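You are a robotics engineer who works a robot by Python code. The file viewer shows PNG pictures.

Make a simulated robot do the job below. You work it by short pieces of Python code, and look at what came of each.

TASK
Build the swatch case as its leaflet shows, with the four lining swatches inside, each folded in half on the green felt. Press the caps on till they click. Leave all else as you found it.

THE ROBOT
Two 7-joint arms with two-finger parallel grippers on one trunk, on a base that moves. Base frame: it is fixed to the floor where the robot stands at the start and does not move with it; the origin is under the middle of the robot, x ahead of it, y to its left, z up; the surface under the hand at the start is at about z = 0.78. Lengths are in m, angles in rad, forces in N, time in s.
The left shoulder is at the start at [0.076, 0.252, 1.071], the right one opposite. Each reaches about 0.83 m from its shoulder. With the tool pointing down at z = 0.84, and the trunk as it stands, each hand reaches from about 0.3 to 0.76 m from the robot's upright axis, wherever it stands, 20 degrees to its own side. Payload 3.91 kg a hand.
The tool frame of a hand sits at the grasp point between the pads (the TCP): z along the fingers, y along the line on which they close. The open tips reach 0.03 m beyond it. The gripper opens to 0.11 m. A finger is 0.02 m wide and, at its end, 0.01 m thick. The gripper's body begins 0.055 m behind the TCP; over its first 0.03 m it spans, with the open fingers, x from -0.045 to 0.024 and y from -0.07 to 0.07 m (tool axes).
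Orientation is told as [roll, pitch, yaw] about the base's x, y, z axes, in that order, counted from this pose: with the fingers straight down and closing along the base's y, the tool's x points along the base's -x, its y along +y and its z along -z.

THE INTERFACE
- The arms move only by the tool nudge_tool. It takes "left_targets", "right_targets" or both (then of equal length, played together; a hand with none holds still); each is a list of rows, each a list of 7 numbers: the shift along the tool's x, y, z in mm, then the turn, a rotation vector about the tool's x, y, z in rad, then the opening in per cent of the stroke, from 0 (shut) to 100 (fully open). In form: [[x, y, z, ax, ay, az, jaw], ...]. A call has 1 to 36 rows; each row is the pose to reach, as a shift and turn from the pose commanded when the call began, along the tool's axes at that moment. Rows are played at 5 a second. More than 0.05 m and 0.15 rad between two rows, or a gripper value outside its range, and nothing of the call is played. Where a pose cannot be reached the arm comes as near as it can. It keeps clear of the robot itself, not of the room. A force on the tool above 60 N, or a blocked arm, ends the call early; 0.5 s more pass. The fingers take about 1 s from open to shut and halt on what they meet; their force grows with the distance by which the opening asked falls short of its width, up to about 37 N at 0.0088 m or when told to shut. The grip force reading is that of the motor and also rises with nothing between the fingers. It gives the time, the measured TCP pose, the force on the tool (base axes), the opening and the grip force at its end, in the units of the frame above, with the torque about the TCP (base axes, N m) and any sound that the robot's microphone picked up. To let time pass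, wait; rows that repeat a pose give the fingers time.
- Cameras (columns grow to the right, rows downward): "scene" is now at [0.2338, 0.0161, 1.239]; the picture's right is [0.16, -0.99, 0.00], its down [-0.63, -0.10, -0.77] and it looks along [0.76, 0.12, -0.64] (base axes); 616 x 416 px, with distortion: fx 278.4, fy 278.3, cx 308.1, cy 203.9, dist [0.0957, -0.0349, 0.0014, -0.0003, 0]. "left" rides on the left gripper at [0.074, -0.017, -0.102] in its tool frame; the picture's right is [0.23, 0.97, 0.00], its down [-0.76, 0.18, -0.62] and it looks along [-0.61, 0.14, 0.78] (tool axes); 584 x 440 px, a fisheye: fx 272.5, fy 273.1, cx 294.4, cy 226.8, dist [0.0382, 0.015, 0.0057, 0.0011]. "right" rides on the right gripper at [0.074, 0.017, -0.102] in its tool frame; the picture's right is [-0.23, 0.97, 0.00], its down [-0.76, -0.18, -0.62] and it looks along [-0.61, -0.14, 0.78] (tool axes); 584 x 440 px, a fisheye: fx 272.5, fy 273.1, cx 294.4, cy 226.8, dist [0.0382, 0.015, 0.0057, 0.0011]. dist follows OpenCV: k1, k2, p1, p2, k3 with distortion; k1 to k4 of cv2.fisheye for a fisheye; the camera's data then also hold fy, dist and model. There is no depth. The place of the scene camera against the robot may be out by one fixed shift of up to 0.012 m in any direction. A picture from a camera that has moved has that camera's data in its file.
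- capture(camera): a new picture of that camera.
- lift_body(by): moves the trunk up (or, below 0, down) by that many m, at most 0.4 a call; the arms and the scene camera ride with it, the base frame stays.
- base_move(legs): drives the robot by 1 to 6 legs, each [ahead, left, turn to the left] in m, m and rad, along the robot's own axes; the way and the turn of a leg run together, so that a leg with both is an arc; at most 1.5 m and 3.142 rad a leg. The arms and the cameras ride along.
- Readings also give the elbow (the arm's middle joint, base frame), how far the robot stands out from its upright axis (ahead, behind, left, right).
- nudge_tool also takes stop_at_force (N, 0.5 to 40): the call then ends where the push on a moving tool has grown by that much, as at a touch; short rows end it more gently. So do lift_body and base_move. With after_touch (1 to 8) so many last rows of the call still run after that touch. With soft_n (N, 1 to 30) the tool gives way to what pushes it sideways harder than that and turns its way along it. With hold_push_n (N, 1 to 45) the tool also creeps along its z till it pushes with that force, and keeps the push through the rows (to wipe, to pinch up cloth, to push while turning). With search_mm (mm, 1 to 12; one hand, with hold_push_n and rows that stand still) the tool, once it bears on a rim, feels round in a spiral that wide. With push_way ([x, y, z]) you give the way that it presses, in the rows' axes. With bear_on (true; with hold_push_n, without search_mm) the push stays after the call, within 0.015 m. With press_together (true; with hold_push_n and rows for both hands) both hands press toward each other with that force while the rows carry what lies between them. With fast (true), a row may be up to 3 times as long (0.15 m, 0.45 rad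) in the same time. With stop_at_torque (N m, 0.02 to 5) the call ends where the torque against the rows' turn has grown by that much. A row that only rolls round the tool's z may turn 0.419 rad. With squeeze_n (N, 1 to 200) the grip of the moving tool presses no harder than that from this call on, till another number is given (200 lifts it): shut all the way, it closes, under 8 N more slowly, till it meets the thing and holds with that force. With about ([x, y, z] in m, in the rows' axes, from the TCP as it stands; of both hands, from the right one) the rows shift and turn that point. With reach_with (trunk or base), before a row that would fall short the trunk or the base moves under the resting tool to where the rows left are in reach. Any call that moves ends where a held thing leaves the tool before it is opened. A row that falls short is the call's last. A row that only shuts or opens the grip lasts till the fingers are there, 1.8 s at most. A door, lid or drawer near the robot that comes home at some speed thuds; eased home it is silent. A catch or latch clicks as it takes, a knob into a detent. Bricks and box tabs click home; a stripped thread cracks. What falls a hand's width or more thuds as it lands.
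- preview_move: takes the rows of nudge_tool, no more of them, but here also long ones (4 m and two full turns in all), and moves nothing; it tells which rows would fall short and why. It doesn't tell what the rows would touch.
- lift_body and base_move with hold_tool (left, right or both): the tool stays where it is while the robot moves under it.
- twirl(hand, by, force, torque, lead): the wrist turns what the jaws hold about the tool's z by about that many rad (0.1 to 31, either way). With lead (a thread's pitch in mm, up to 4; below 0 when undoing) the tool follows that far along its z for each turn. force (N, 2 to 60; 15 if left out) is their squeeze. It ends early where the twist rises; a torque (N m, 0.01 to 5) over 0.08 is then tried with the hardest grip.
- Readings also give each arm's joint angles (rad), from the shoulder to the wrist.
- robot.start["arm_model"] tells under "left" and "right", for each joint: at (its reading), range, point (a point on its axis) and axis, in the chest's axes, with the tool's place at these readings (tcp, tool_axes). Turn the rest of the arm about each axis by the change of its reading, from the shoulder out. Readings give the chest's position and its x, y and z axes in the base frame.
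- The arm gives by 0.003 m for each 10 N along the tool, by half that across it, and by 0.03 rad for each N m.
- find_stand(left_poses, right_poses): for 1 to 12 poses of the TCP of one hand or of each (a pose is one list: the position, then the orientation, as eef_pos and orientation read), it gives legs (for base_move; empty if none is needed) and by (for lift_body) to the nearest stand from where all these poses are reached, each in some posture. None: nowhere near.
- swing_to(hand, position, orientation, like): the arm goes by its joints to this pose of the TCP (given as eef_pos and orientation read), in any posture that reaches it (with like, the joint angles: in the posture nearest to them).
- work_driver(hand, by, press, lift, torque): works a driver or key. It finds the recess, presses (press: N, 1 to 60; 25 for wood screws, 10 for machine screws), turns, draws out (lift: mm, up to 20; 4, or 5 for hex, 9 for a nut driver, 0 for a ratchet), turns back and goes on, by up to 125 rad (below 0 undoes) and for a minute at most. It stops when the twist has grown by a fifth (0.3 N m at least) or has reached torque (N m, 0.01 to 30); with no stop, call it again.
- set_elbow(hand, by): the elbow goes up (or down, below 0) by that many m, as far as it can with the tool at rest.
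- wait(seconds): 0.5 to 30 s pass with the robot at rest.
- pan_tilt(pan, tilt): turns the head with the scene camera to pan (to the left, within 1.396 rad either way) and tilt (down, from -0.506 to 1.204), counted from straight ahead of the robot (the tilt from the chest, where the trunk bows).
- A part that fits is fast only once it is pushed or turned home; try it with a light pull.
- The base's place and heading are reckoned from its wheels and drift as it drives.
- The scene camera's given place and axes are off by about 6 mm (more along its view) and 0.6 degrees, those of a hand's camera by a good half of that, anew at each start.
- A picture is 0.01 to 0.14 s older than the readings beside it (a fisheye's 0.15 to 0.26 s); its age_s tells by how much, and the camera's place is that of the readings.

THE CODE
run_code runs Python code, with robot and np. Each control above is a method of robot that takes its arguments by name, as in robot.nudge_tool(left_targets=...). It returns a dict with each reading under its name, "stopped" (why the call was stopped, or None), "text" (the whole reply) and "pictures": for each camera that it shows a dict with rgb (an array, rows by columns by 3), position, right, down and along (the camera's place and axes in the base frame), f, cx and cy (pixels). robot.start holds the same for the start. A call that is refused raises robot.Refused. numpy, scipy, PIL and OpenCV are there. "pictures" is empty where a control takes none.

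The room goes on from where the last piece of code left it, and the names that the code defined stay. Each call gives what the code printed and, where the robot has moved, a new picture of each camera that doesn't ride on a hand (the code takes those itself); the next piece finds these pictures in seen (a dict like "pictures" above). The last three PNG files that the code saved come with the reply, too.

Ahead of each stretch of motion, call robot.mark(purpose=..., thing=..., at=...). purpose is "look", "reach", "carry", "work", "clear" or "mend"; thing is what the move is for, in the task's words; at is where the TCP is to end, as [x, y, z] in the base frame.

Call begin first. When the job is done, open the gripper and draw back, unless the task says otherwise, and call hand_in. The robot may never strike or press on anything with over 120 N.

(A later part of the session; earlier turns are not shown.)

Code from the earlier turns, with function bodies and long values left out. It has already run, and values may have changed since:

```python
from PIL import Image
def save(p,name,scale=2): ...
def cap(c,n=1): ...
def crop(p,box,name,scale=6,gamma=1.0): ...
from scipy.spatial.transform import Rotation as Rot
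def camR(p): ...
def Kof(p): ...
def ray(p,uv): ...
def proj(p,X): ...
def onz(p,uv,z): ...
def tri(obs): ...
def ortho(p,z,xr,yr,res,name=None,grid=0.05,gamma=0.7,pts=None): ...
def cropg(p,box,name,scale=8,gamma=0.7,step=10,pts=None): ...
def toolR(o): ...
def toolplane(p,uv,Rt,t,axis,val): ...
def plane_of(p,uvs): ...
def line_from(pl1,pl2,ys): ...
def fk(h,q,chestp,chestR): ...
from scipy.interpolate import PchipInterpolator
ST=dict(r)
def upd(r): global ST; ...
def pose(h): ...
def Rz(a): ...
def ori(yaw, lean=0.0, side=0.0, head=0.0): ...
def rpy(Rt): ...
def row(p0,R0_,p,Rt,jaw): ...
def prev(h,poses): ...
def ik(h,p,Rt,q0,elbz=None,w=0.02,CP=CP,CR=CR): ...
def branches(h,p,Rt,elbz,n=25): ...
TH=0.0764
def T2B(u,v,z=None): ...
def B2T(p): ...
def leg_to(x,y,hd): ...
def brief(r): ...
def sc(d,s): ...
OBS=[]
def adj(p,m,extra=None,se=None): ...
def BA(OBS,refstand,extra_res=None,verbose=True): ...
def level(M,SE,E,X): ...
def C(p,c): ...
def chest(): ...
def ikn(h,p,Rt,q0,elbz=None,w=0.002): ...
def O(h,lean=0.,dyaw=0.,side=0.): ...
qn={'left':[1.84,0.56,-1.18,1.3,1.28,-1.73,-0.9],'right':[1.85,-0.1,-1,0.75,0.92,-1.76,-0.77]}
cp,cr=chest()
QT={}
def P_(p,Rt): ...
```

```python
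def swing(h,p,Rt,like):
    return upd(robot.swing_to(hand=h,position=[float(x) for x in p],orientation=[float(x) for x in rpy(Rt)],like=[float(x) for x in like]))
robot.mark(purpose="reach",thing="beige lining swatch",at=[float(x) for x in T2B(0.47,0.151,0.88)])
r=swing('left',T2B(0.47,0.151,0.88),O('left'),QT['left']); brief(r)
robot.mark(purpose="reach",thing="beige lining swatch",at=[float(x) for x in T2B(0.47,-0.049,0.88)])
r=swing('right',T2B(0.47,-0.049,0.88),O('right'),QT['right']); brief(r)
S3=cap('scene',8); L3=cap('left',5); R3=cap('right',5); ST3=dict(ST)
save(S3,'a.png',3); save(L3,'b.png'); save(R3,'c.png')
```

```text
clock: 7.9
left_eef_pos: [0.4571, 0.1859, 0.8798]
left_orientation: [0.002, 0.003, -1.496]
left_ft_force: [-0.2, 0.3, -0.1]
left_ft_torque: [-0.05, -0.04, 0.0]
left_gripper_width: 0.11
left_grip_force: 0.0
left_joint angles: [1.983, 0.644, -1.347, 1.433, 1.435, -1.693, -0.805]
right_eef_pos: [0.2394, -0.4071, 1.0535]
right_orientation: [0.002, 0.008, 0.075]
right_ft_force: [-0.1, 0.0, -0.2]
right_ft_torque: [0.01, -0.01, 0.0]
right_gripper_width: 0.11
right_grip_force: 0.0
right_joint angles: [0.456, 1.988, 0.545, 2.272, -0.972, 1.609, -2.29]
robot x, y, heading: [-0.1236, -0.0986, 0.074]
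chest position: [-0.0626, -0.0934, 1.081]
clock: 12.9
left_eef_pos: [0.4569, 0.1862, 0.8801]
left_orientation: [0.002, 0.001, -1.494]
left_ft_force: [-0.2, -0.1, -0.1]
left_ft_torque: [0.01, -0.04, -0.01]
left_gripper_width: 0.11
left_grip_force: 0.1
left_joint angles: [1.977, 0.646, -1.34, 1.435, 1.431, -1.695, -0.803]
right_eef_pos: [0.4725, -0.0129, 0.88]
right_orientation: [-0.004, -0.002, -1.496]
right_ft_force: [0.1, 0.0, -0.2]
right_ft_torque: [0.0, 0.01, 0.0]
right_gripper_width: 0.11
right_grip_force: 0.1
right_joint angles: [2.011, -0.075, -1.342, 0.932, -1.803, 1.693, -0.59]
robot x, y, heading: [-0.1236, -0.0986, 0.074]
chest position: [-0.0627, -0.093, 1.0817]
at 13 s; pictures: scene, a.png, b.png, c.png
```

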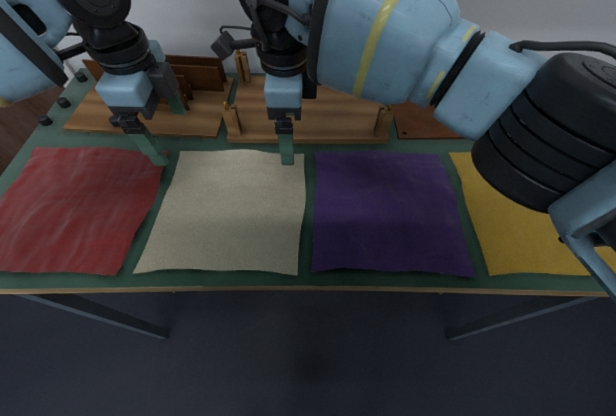

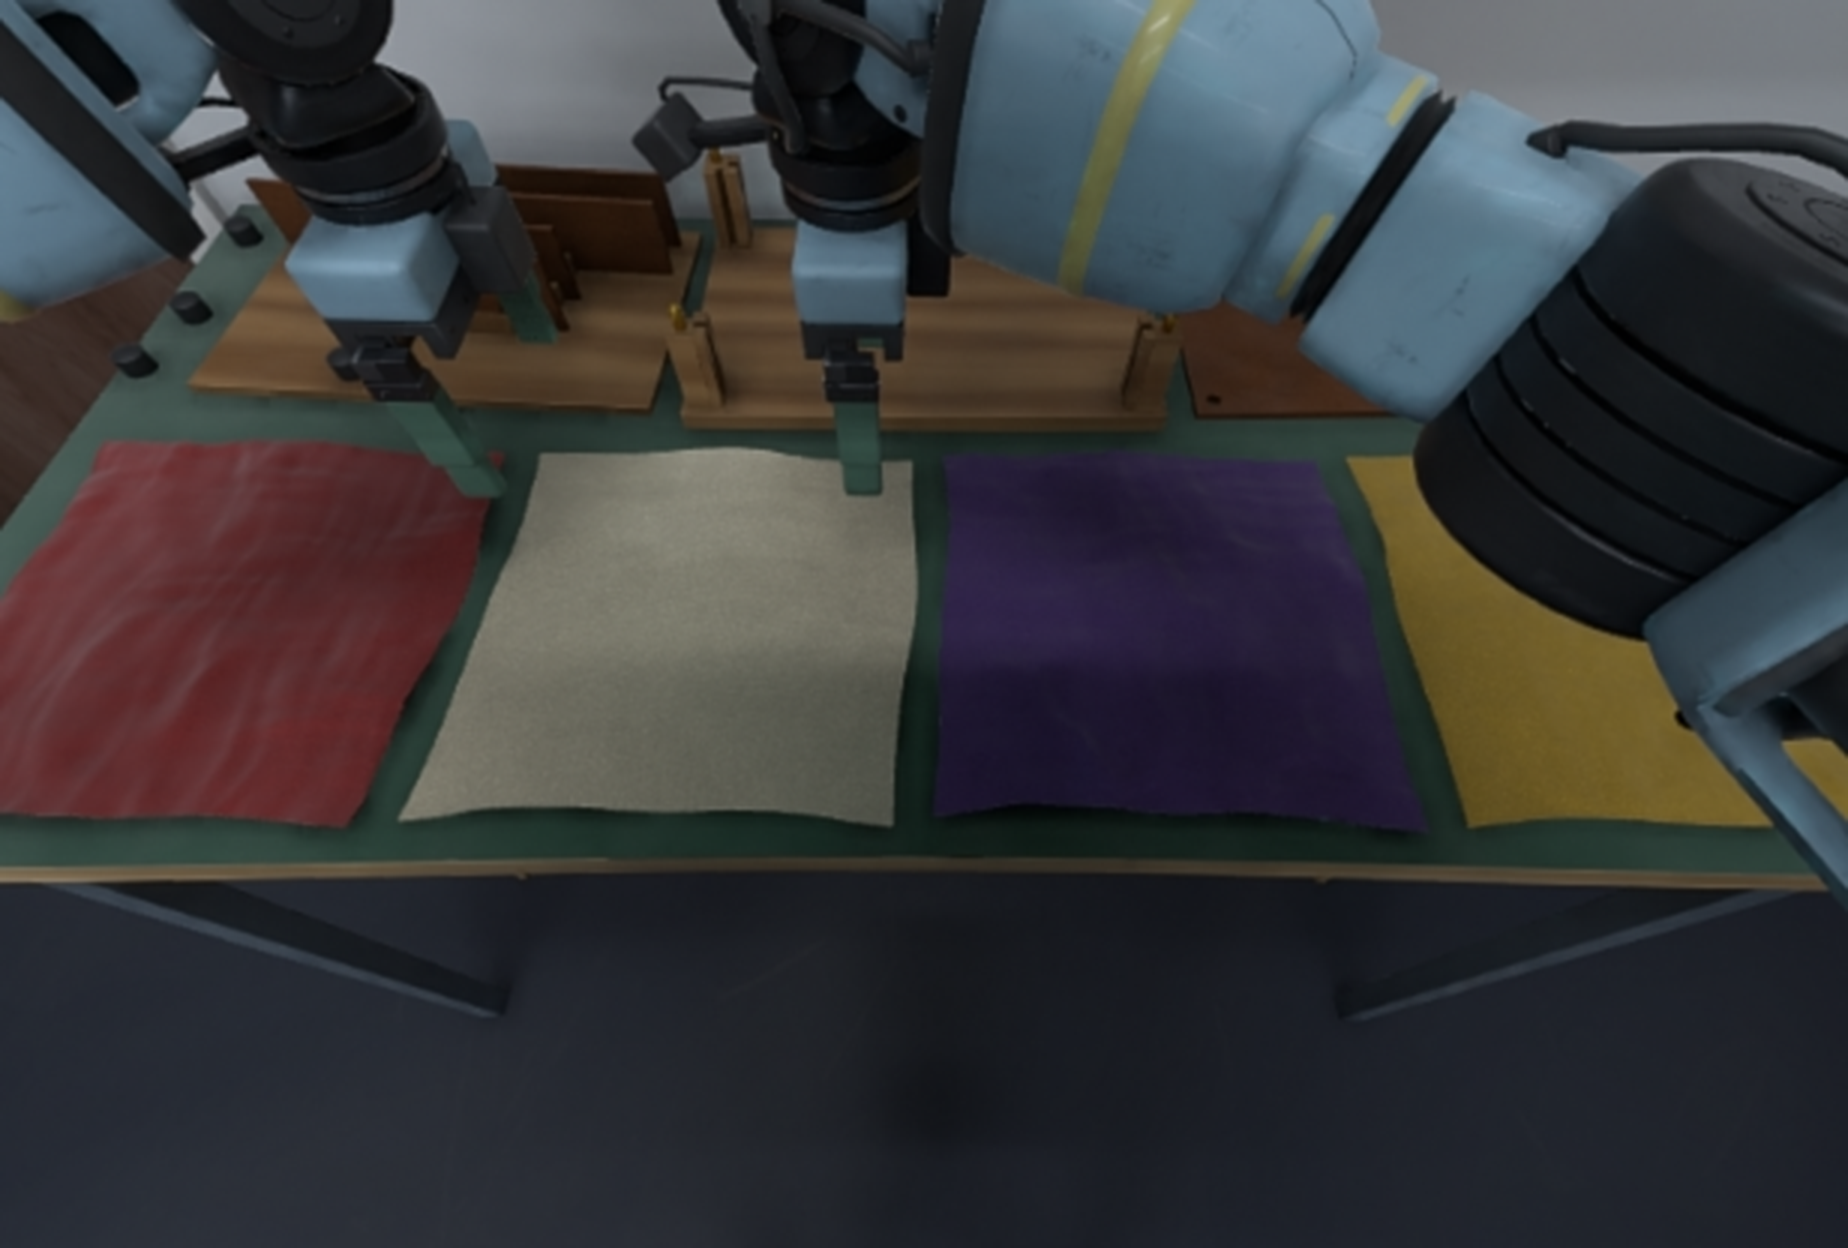

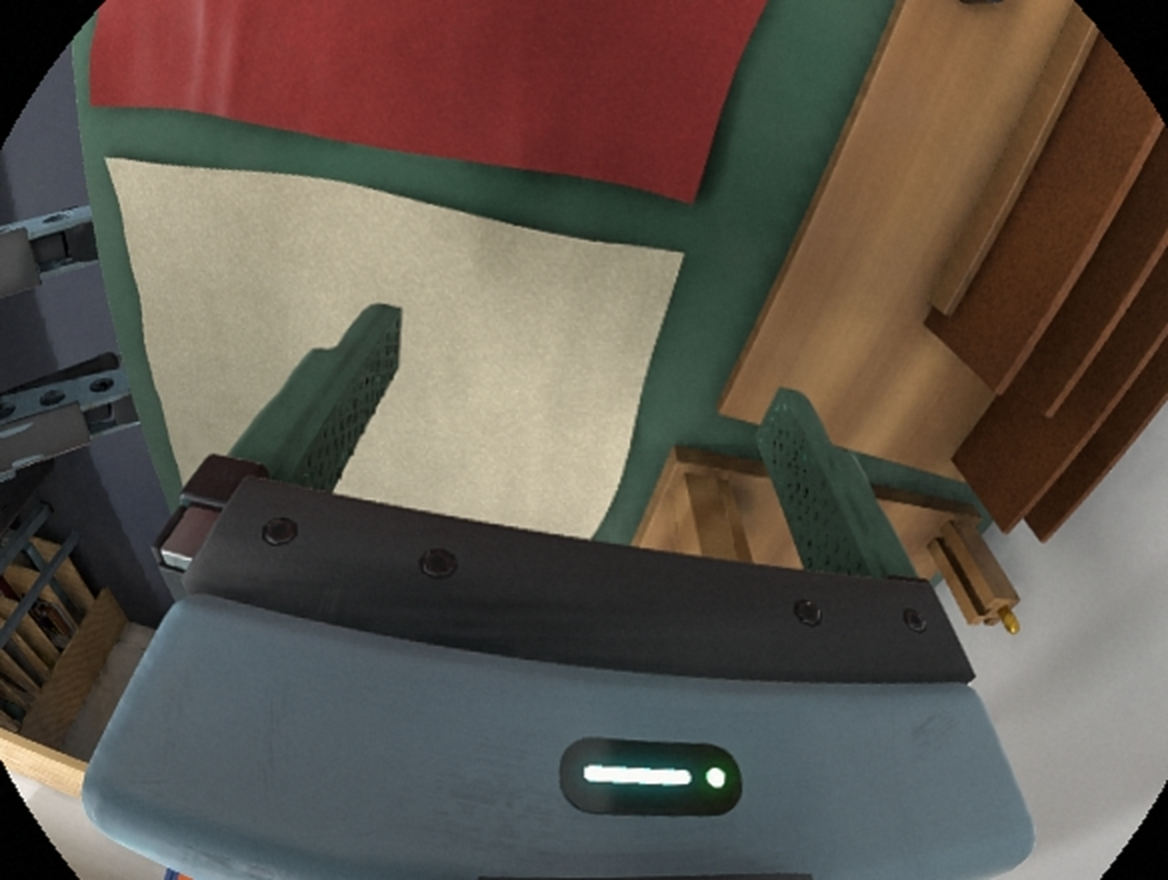

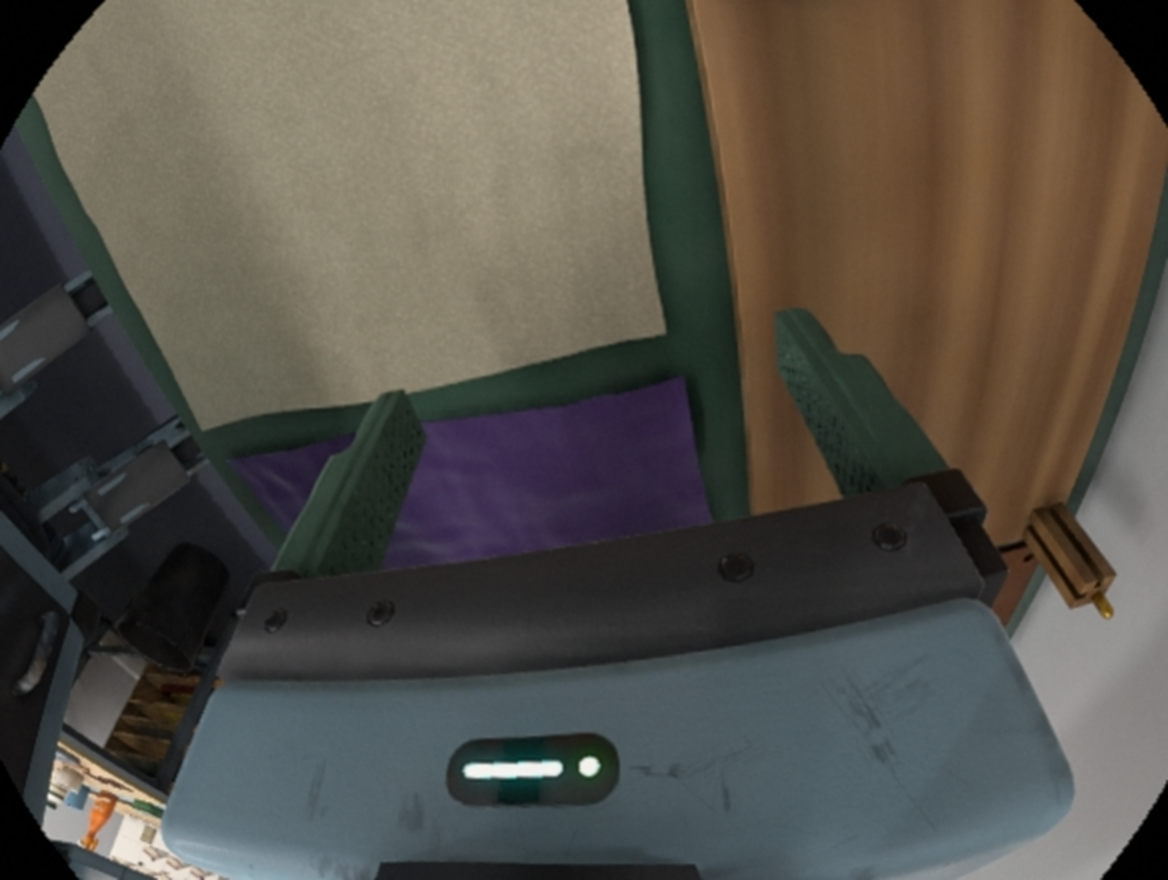

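```python
OBS[3][3].pop('bFL',None)
OBS.append((L3,'left',1,sc(dict(rFR=(695,203),rNR=(91,106),bFL=(684,253),bNL=(106,157),kNR=(719,412),pinFL=(1013,627)),2)))
OBS.append((R3,'right',1,sc(dict(bFR=(665,333),bNR=(202,429),pFL=(684,378),pNL=(231,459),pinFR=(1107,611)),2)))
M,SE,E,X=BA(OBS,1,level)
for k,v in X.items(): print(k,B2T(v))
def tips(h,S=None,w=None):
    S=S or ST; p=np.array(S[h+'_eef_pos']); Rt=toolR(S[h+'_orientation']); w=S[h+'_gripper_width'] if w is None else w
    return np.array([p+Rt@np.array([x,s*(w/2+t),0.03]) for s in (-1,1) for t in (0,0.01) for x in (-0.01,0.01)])
cropg(C(S3,'scene'),(120,80,320,180),'a.png',8,pts=proj(C(S3,'scene'),np.r_[tips('left'),tips('right')]))
cropg(C(L3,'left'),(150,120,450,260),'b.png',5,pts=proj(C(L3,'left'),tips('left')))
cropg(C(R3,'right'),(150,120,450,260),'c.png',5,pts=proj(C(R3,'right'),tips('right')))
```

```text
scene [-0.002  -0.012   0.0203 -0.006  -0.0021 -0.0044]
left [-0.001  -0.0011 -0.0028 -0.0007  0.0029  0.0049]
right [ 0.0031 -0.0014 -0.0023 -0.0055 -0.006  -0.0033]
{0: array([ 0.0008,  0.001 , -0.0027]), 1: array([-0., -0.,  0.])}
scene 0 rms 0.37 max pNL 1.1 [ 0.0001  0.0001  0.      0.0004 -0.0001 -0.    ]
scene 1 rms 0.29 max pFL 0.8 [-0.     -0.     -0.     -0.0004  0.0001  0.0001]
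right 0 rms 0.25 max kNR 0.7 [-0.0004 -0.0001  0.0001  0.0018 -0.0038  0.0022]
right 1 rms 0.3 max pFR 0.7 [-0.0006  0.0012  0.0021 -0.0008 -0.0031 -0.0001]
left 0 rms 0.35 max bFL 0.9 [-0.0006 -0.0007 -0.0003  0.0009  0.0014 -0.0026]
left 1 rms 0.44 max bFR 0.8 [-0.0009 -0.0005  0.0012  0.0008  0.0005 -0.0004]
left 1 rms 0.25 max rFR 0.5 [-0.0002 -0.0002 -0.0007 -0.0015 -0.0015  0.0017]
right 1 rms 0.35 max pNL 0.8 [ 0.0018  0.0002 -0.0022  0.0042  0.0074 -0.0027]
bFL [0.5037 0.1725 0.7752]
bFR [ 0.4974 -0.0765  0.7781]
bNL [0.252  0.1788 0.7768]
bNR [ 0.2471 -0.0698  0.7757]
hFL [ 0.7377 -0.289   0.7758]
hFR [ 0.7387 -0.5943  0.7758]
hNL [ 0.5563 -0.2895  0.7758]
hNR [ 0.5569 -0.5949  0.7757]
kNL [0.5592 0.4164 0.7767]
kNR [0.5428 0.1053 0.7783]
pFL [ 0.5018 -0.0986  0.7792]
pFR [ 0.4972 -0.3467  0.7756]
pNL [ 0.2528 -0.0916  0.7765]
pNR [ 0.2481 -0.3384  0.7771]
pinFL [0.7231 0.0674 0.8608]
pinFR [ 0.723  -0.2373  0.8608]
pinNL [0.5423 0.0674 0.8607]
pinNR [ 0.5424 -0.2376  0.8607]
rFL [0.5042 0.4431 0.7789]
rFR [0.5001 0.1931 0.7798]
rNR [0.2485 0.2006 0.7787]
yFL [ 0.5031 -0.3684  0.7738]
yFR [ 0.4994 -0.6192  0.7735]
yNL [ 0.2512 -0.3598  0.7767]
yNR [ 0.2463 -0.6122  0.7692]
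at 13 s; pictures: a.png, b.png, c.png
```

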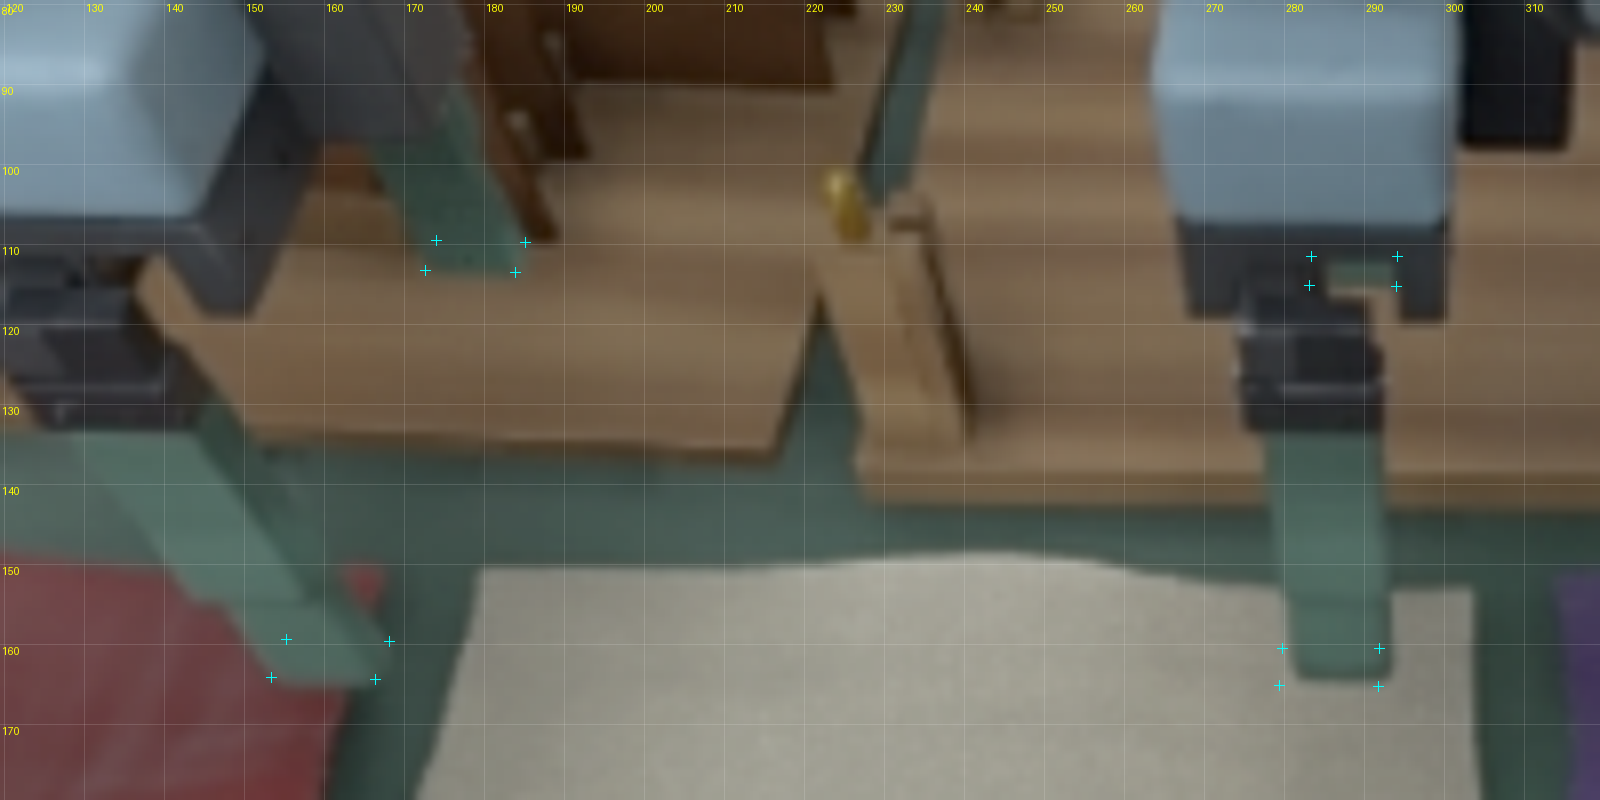

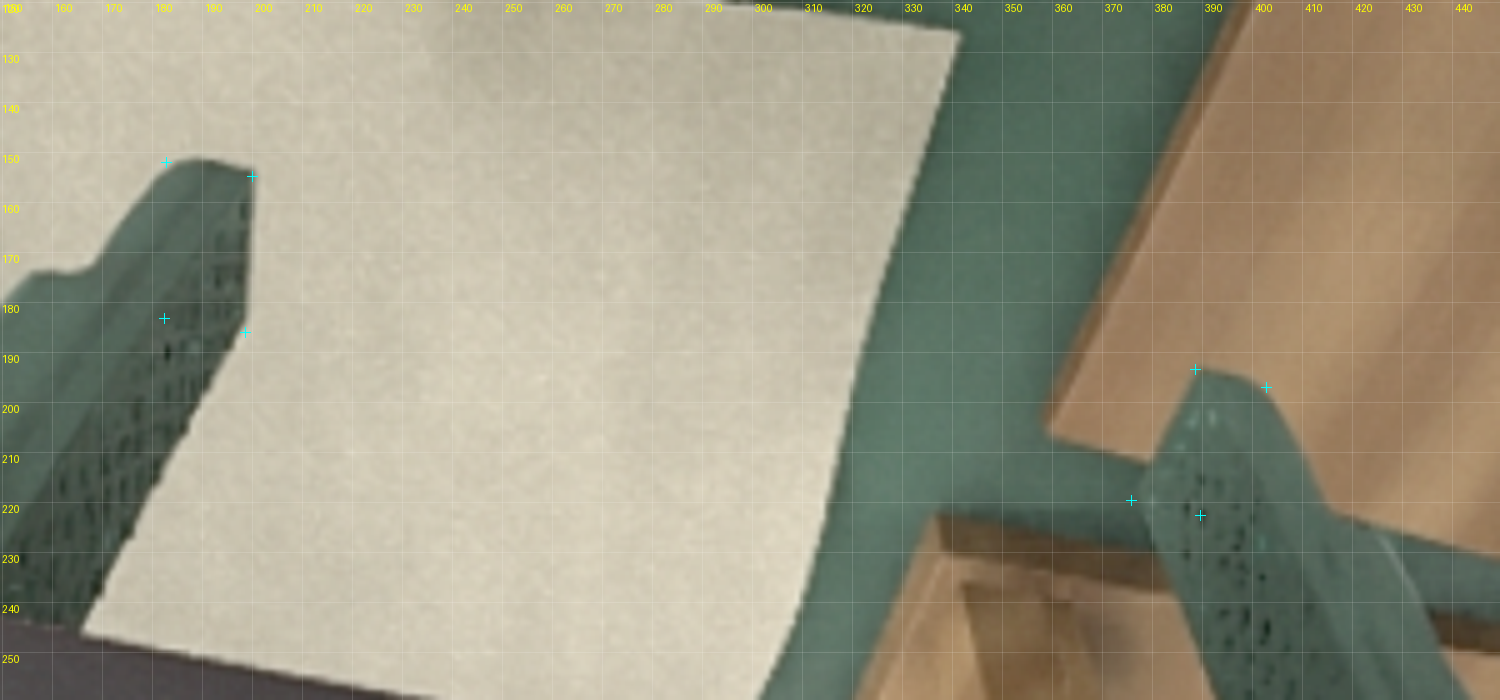

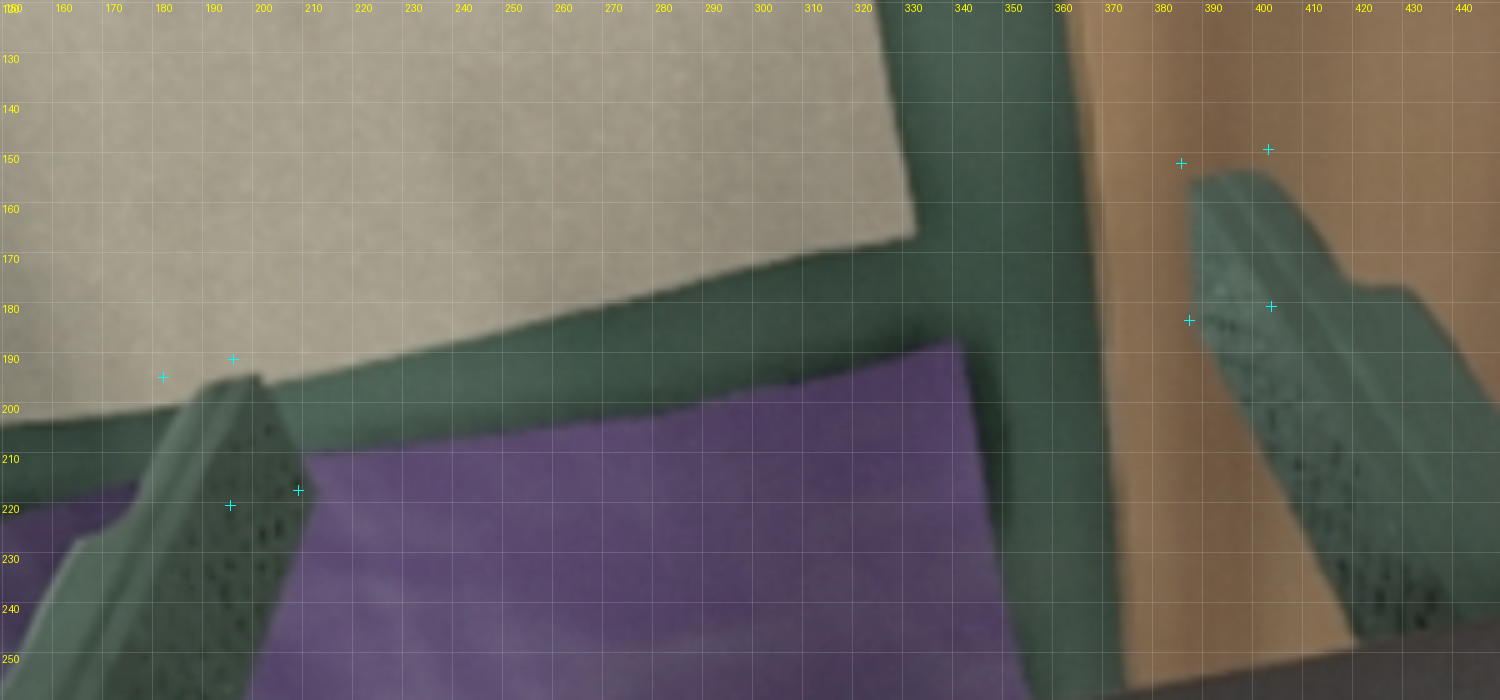

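```python
TIPOBS={'left':(L3,[(200.2,153.5),(198.7,183.5),(389,192.7),(378,218)]),'right':(R3,[(201.5,194.7),(212.7,217.7),(387.3,155.7),(388.5,184.5)])}
TIPP=np.array([(0.009,-0.055,0.03),(-0.009,-0.055,0.03),(0.009,0.055,0.03),(-0.009,0.055,0.03)])
def tipres(M):
    out=[]
    for h,(p,uv) in TIPOBS.items():
        P=np.array(ST3[h+'_eef_pos'])+TIPP@toolR(ST3[h+'_orientation']).T
        out+=list(((proj(adj(p,M[h]),P)-np.array(uv))/0.8).ravel())
    return out
def extra(M,SE,E,X): return level(M,SE,E,X)+tipres(M)
M,SE,E,X=BA(OBS,1,extra); print(np.round(tipres(M),1))
for k,v in X.items(): print(k,B2T(v))
def orthoT(p,z,ur,vr,res,name=None,grid=0.02,gamma=0.7,pts=None):
    q=dict(p)
    for k in ('position','right','down','along'): q[k]=B2T(p[k])
    return ortho(q,z,ur,vr,res,name,grid,gamma,pts)
orthoT(C(L3,'left'),0.775,(0.40,0.60),(0.0,0.24),0.0003,'a.png')
orthoT(C(R3,'right'),0.775,(0.40,0.60),(-0.16,0.08),0.0003,'b.png')
orthoT(C(S3,'scene'),0.775,(0.2,0.60),(-0.4,0.25),0.0005,'c.png')
```

```text
scene [-0.0027 -0.0113  0.019  -0.0056  0.0003 -0.0026]
left [-0.0012 -0.0003 -0.0018 -0.0004  0.0015  0.0053]
right [ 0.0018 -0.0019 -0.0048 -0.0046 -0.0087 -0.0021]
{0: array([ 0.0012,  0.0008, -0.0024]), 1: array([-0., -0.,  0.])}
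scene 0 rms 0.37 max pNL 1.0 [ 0.0001  0.      0.      0.0003 -0.0001 -0.0001]
scene 1 rms 0.29 max pFL 0.8 [-0.     -0.     -0.     -0.0003  0.0001  0.0001]
right 0 rms 0.25 max kNR 0.7 [ 0.0001  0.0004 -0.0002  0.0021 -0.0042  0.0021]
right 1 rms 0.3 max pFR 0.7 [-0.0003  0.0017  0.002  -0.0004 -0.0033  0.    ]
left 0 rms 0.35 max bFL 0.8 [-0.0013 -0.0006 -0.0002  0.001   0.0016 -0.0034]
left 1 rms 0.47 max pinNL 1.0 [-0.0019 -0.0004  0.0012  0.0008  0.001  -0.0006]
left 1 rms 0.25 max rFR 0.5 [-0.0001  0.0008  0.0001 -0.001  -0.0018  0.0013]
right 1 rms 0.36 max pNL 0.7 [ 0.0027 -0.0021 -0.0032  0.003   0.0064 -0.0021]
[-0.1  1.4  0.1 -0.7  0.3  0.7 -0.4 -1.2 -0.6 -0.3 -0.2  0.1  0.1  0.6  0.3 -0.7]
bFL [0.5038 0.1721 0.7753]
bFR [ 0.4972 -0.0771  0.778 ]
bNL [0.2518 0.1789 0.7771]
bNR [ 0.2462 -0.0698  0.7759]
hFL [ 0.7374 -0.2908  0.7759]
hFR [ 0.738  -0.5972  0.7759]
hNL [ 0.5555 -0.2909  0.7759]
hNR [ 0.5556 -0.5972  0.7759]
kNL [0.5595 0.4157 0.777 ]
kNR [0.5429 0.1047 0.7783]
pFL [ 0.5015 -0.0993  0.779 ]
pFR [ 0.4963 -0.348   0.7756]
pNL [ 0.2518 -0.0916  0.7767]
pNR [ 0.2465 -0.3391  0.777 ]
pinFL [0.7235 0.0664 0.8608]
pinFR [ 0.7234 -0.2391  0.8609]
pinNL [0.5424 0.067  0.8607]
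pinNR [ 0.5419 -0.2388  0.8607]
rFL [0.5046 0.4424 0.7792]
rFR [0.5003 0.1928 0.7799]
rNR [0.2483 0.2007 0.779 ]
yFL [ 0.5022 -0.3698  0.7738]
yFR [ 0.4979 -0.6215  0.7736]
yNL [ 0.2496 -0.3606  0.7766]
yNR [ 0.244  -0.6139  0.7693]
at 13 s; pictures: a.png, b.png, c.png
```

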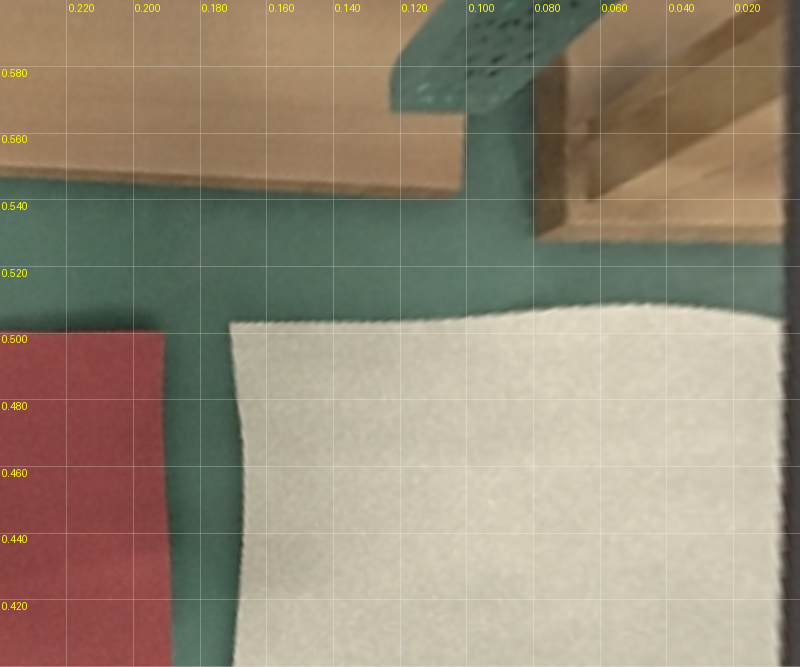

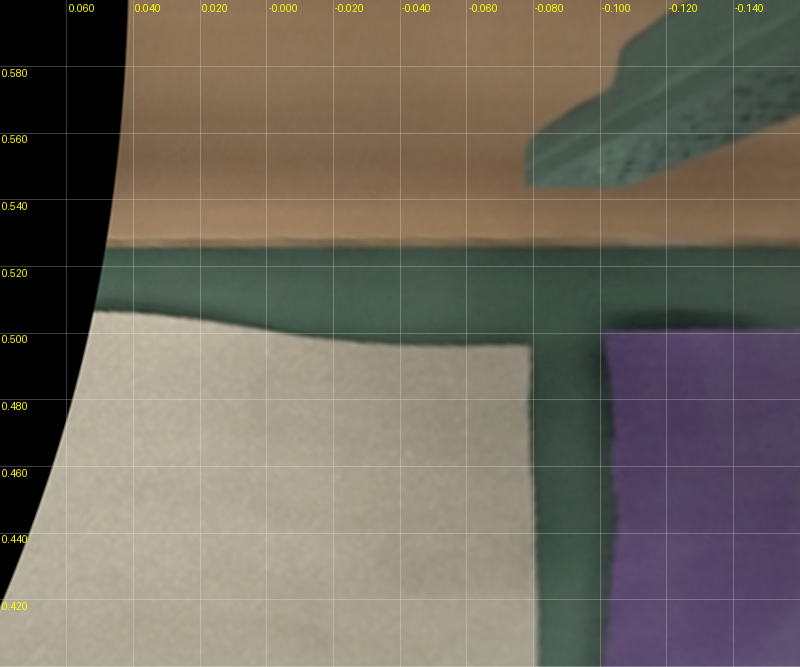

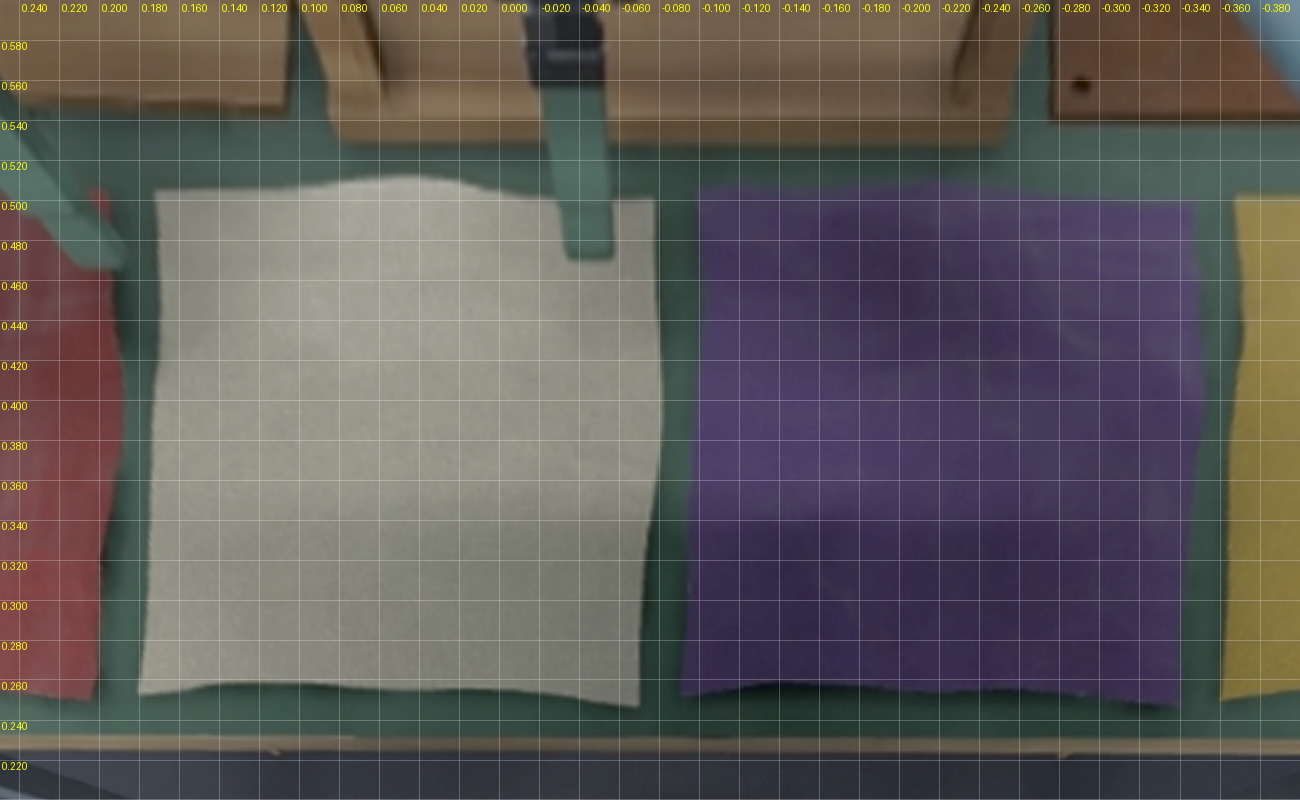

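```python
from scipy.interpolate import CubicSpline
JAW={'left':0.11,'right':0.11}
def ease(n):
    t=np.arange(1,n+1)/n
    return 0.5*(1-np.cos(np.pi*t))*0.7+0.3*t
def mkrows(h,wps,n,knots=None):
    # wps: list of (pos(base), R, jaw); starts from the present pose
    p0,R0_=pose(h)
    V=np.array([[0,0,0,0,0,0,JAW[h]/0.11*100]]+[row(p0,R0_,*w) for w in wps],float)
    if knots is None:
        d=np.maximum(np.linalg.norm(np.diff(V[:,:3],axis=0),axis=1)/1000,np.linalg.norm(np.diff(V[:,3:6],axis=0),axis=1)*0.2)+1e-4
        knots=np.r_[0,np.cumsum(d)]/d.sum()
    s=ease(n)
    # positions: shape-keeping spline in the table's axes
    Pw=B2T(V[:,:3]@R0_.T)
    Ps=PchipInterpolator(knots,Pw)(s)@Rz(TH).T@R0_
    rest=PchipInterpolator(knots,V[:,3:])(s)
    out=np.c_[Ps,rest]; out[:,6]=np.clip(out[:,6],0,100)
    return out
def okrows(rows):
    a=np.r_[np.zeros((1,7)),rows]
    dr=[(Rot.from_rotvec(a[i,3:6]).inv()*Rot.from_rotvec(a[i+1,3:6])).magnitude() for i in range(len(rows))]
    return np.linalg.norm(np.diff(a[:,:3],axis=0),axis=1).max(),max(dr)
def go(left=None,right=None,n=None,speed=0.16,knots=None,dry=False,show=True,**kw):
    W={h:w for h,w in (('left',left),('right',right)) if w is not None}
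    if n is None:
        n=3
        while n<36:
            m=[okrows(mkrows(h,w,n,knots)) for h,w in W.items()]
            if max(a for a,b in m)<=speed*200*1.35 and max(a for a,b in m)<49 and max(b for a,b in m)<0.145: break
            n+=1
    args={h+'_targets':mkrows(h,w,n,knots).tolist() for h,w in W.items()}
    pv=robot.preview_move(**args)['text']
    if dry or 'every row is in reach' not in pv or 'fall short' in pv:
        print('preview',n,pv); return None
    r=upd(robot.nudge_tool(**args,**kw))
    for h,w in W.items(): JAW[h]=w[-1][2]
    if show: rep(r,list(W))
    return r
def rep(r,hs=('left','right')):
    known=set(robot.start.keys())
    for h in hs:
        print(h,'T',B2T(r[h+'_eef_pos']),'o',r[h+'_orientation'],'F',B2T(r[h+'_ft_force']).round(1),'M',B2T(r[h+'_ft_torque']).round(2),'w',r[h+'_gripper_width'],'g',r[h+'_grip_force'],'q',np.round(r[h+'_joint angles'],2))
    for l in r['text'].split('\n'):
        if l.split(':')[0] not in known: print(l)
    print('clock',r['clock'],'stopped',r['stopped'])
def mark(purpose,thing,p): robot.mark(purpose=purpose,thing=thing,at=[round(float(x),4) for x in p])
def pc(w): return float(w/0.11*100)
def pinch(hs,force=5,nwait=6):
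    args={h+'_targets':[[0,0,0,0,0,0,pc(JAW[h])]]*nwait+[[0,0,0,0,0,0,0]]*2 for h in hs}
    r=upd(robot.nudge_tool(**args,hold_push_n=force))
    for h in hs: JAW[h]=0.
    rep(r,hs); return r
def views(n=3,sbox=None,ss=3):
    global Sx,Lx,Rx
    Sx=C(cap('scene',n),'scene'); Lx=C(cap('left',n),'left'); Rx=C(cap('right',n),'right')
    if sbox: cropg(Sx,sbox,'a.png',ss,step=0)
    else: save(Sx,'a.png',2)
    im=Image.new('RGB',(1752,660))
    im.paste(Image.fromarray(Lx['rgb']).resize((876,660),Image.BICUBIC),(0,0)); im.paste(Image.fromarray(Rx['rgb']).resize((876,660),Image.BICUBIC),(876,0)); im.save('b.png')
PLb=T2B(0.487,0.147,0.812); PRb=T2B(0.4805,-0.053,0.812)
mark('reach','beige lining swatch',PLb)
r=go(left=[(PLb+[0,0,0.035],O('left'),0.045),(PLb,O('left'),0.034)],right=[(PRb+[0,0,0.035],O('right'),0.045),(PRb,O('right'),0.034)],n=7)
if r:
    mark('work','beige lining swatch',PLb-[0,0,0.008])
    r=pinch(['left','right'])
views(sbox=(100,40,400,300),ss=4)
```

```text
left T [0.487  0.1467 0.812 ] o [0.0, 0.003, -1.492] F [-0.1  0.   0.1] M [-0.   -0.02  0.  ] w 0.0338 g 0.0 q [ 1.88  0.58 -1.37  1.31  1.35 -1.58 -0.87]
right T [ 0.4805 -0.0529  0.8123] o [0.002, -0.002, -1.494] F [-0.2 -0.1  0.1] M [ 0.01 -0.03  0.  ] w 0.0338 g 0.0 q [ 1.92 -0.1  -1.4   0.83 -1.85  1.57 -0.66]
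left joints allow a turn about the tool's z of: [2.094, -4.014]
right joints allow a turn about the tool's z of: [3.665, -2.269]
clock 14.9 stopped None
left T [0.4858 0.1464 0.8067] o [-0.002, -0.004, -1.492] F [-1.9  0.6  5. ] M [0.02 0.07 0.  ] w 0.0018 g 37.7 q [ 1.87  0.58 -1.36  1.3   1.35 -1.57 -0.87]
right T [ 0.4798 -0.0527  0.8089] o [-0.002, -0.002, -1.494] F [-1.8 -0.6  6.2] M [-0.02  0.07  0.  ] w 0.002 g 36.6 q [ 1.92 -0.1  -1.4   0.82 -1.85  1.57 -0.66]
left_mean force: [-0.84, 0.3, 3.61]
right_mean force: [-0.5, -0.21, 4.04]
left joints allow a turn about the tool's z of: [2.094, -4.189]
right joints allow a turn about the tool's z of: [3.665, -2.269]
clock 17.3 stopped None
at 17 s; pictures: scene, a.png, b.png
```

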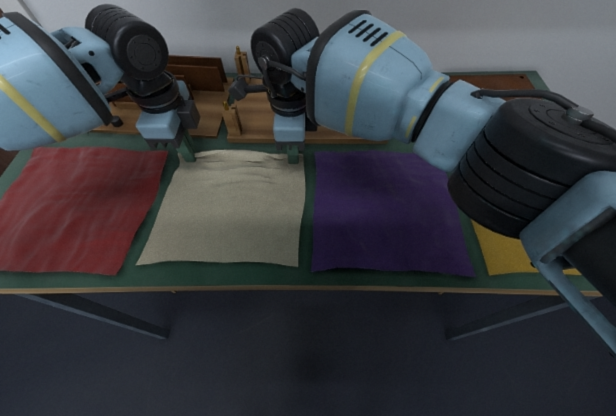

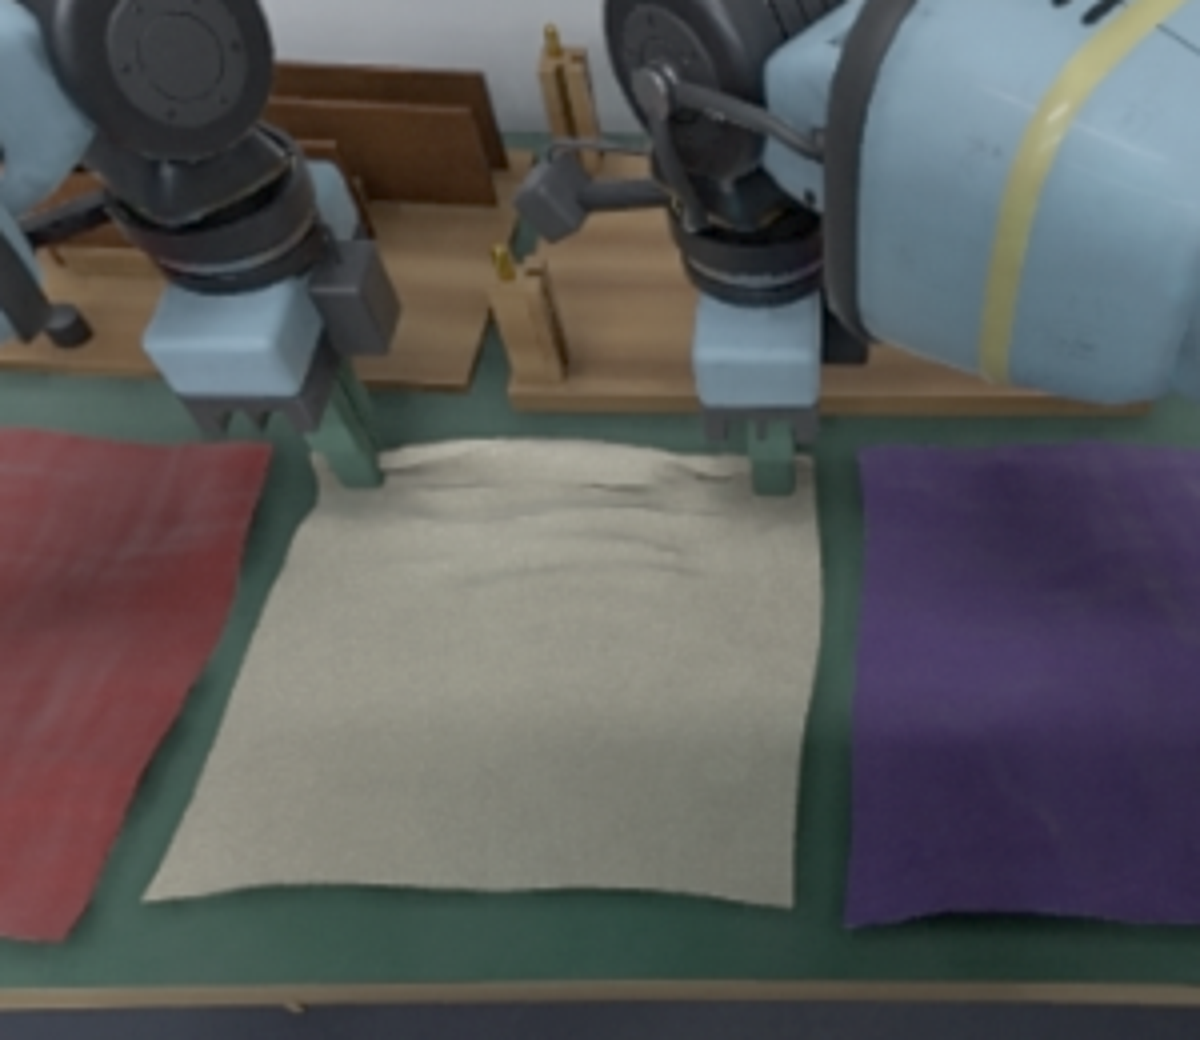

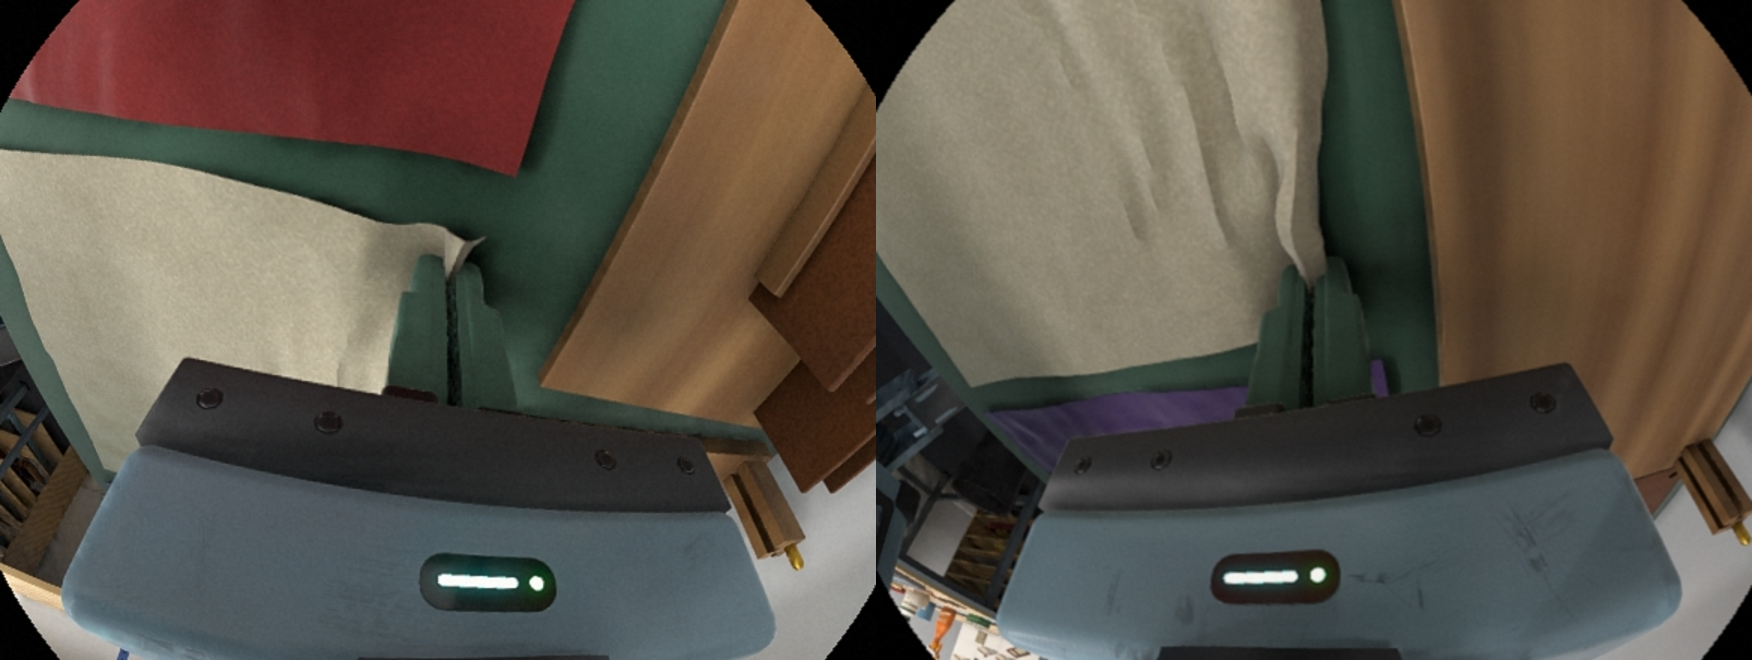

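```python
def px(box,s,*pts): return [((x+0.5)/s-0.5+box[0],(y+0.5)/s-0.5+box[1]) for x,y in pts]
nl,nr=B2T(onz(Sx,px((100,40),4,(142,901),(793,908)),0.777)); print(nl,nr)
ZT=0.777
def tip2tcp(u,v,z,Rt): return T2B(u,v,z)-Rt[:,2]*0.03
def tipT(h):
    p,Rt=pose(h); return B2T(p+Rt[:,2]*0.03)
def arc(h,u1,v1,z1,lean1,H=0.075,jaw=0.,m=8):
    t0=tipT(h); w=[]
    for a in np.linspace(0,np.pi,m+1)[1:]:
        s=(1-np.cos(a))/2
        Rt=O(h,lean1*s)
        w.append((tip2tcp(t0[0]+(u1-t0[0])*s,t0[1]+(v1-t0[1])*s,t0[2]+(z1-t0[2])*s+H*np.sin(a),Rt),Rt,jaw))
    return w
e=(nr-nl)/np.linalg.norm(nr-nl)
gl=nl+e*0.025; gr=nr-e*0.025; mid=(gl+gr)/2; gl=mid-e*0.1; gr=mid+e*0.1; print(gl,gr)
wl=arc('left',gl[0]+0.028,gl[1],ZT+0.016,0.35); wr=arc('right',gr[0]+0.028,gr[1],ZT+0.016,0.35)
mark('work','beige lining swatch',wl[-1][0])
r=go(left=wl,right=wr,n=18)
views(sbox=(100,100,400,330),ss=4)
```

```text
[0.2646 0.1798 0.777 ] [ 0.2589 -0.0702  0.777 ]
[0.264  0.1548 0.777 ] [ 0.2595 -0.0452  0.777 ]
left T [0.2826 0.1555 0.8183] o [0.351, 0.004, -1.497] F [-0.  -0.3 -0.1] M [-0.01  0.   -0.03] w 0.0018 g 37.2 q [ 1.68  1.09 -1.38  2.43  0.95 -1.5  -0.25]
right T [ 0.2782 -0.0461  0.8178] o [0.352, 0.005, -1.491] F [0.4 0.5 0.5] M [-0.01  0.11  0.01] w 0.002 g 37.0 q [ 1.91  0.12 -1.62  1.98 -2.14  1.68  0.27]
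left joints allow a turn about the tool's z of: [2.967, -3.665]
right joints allow a turn about the tool's z of: [2.967, -3.491]
clock 21.4 stopped None
at 21 s; pictures: scene, a.png, b.png
```

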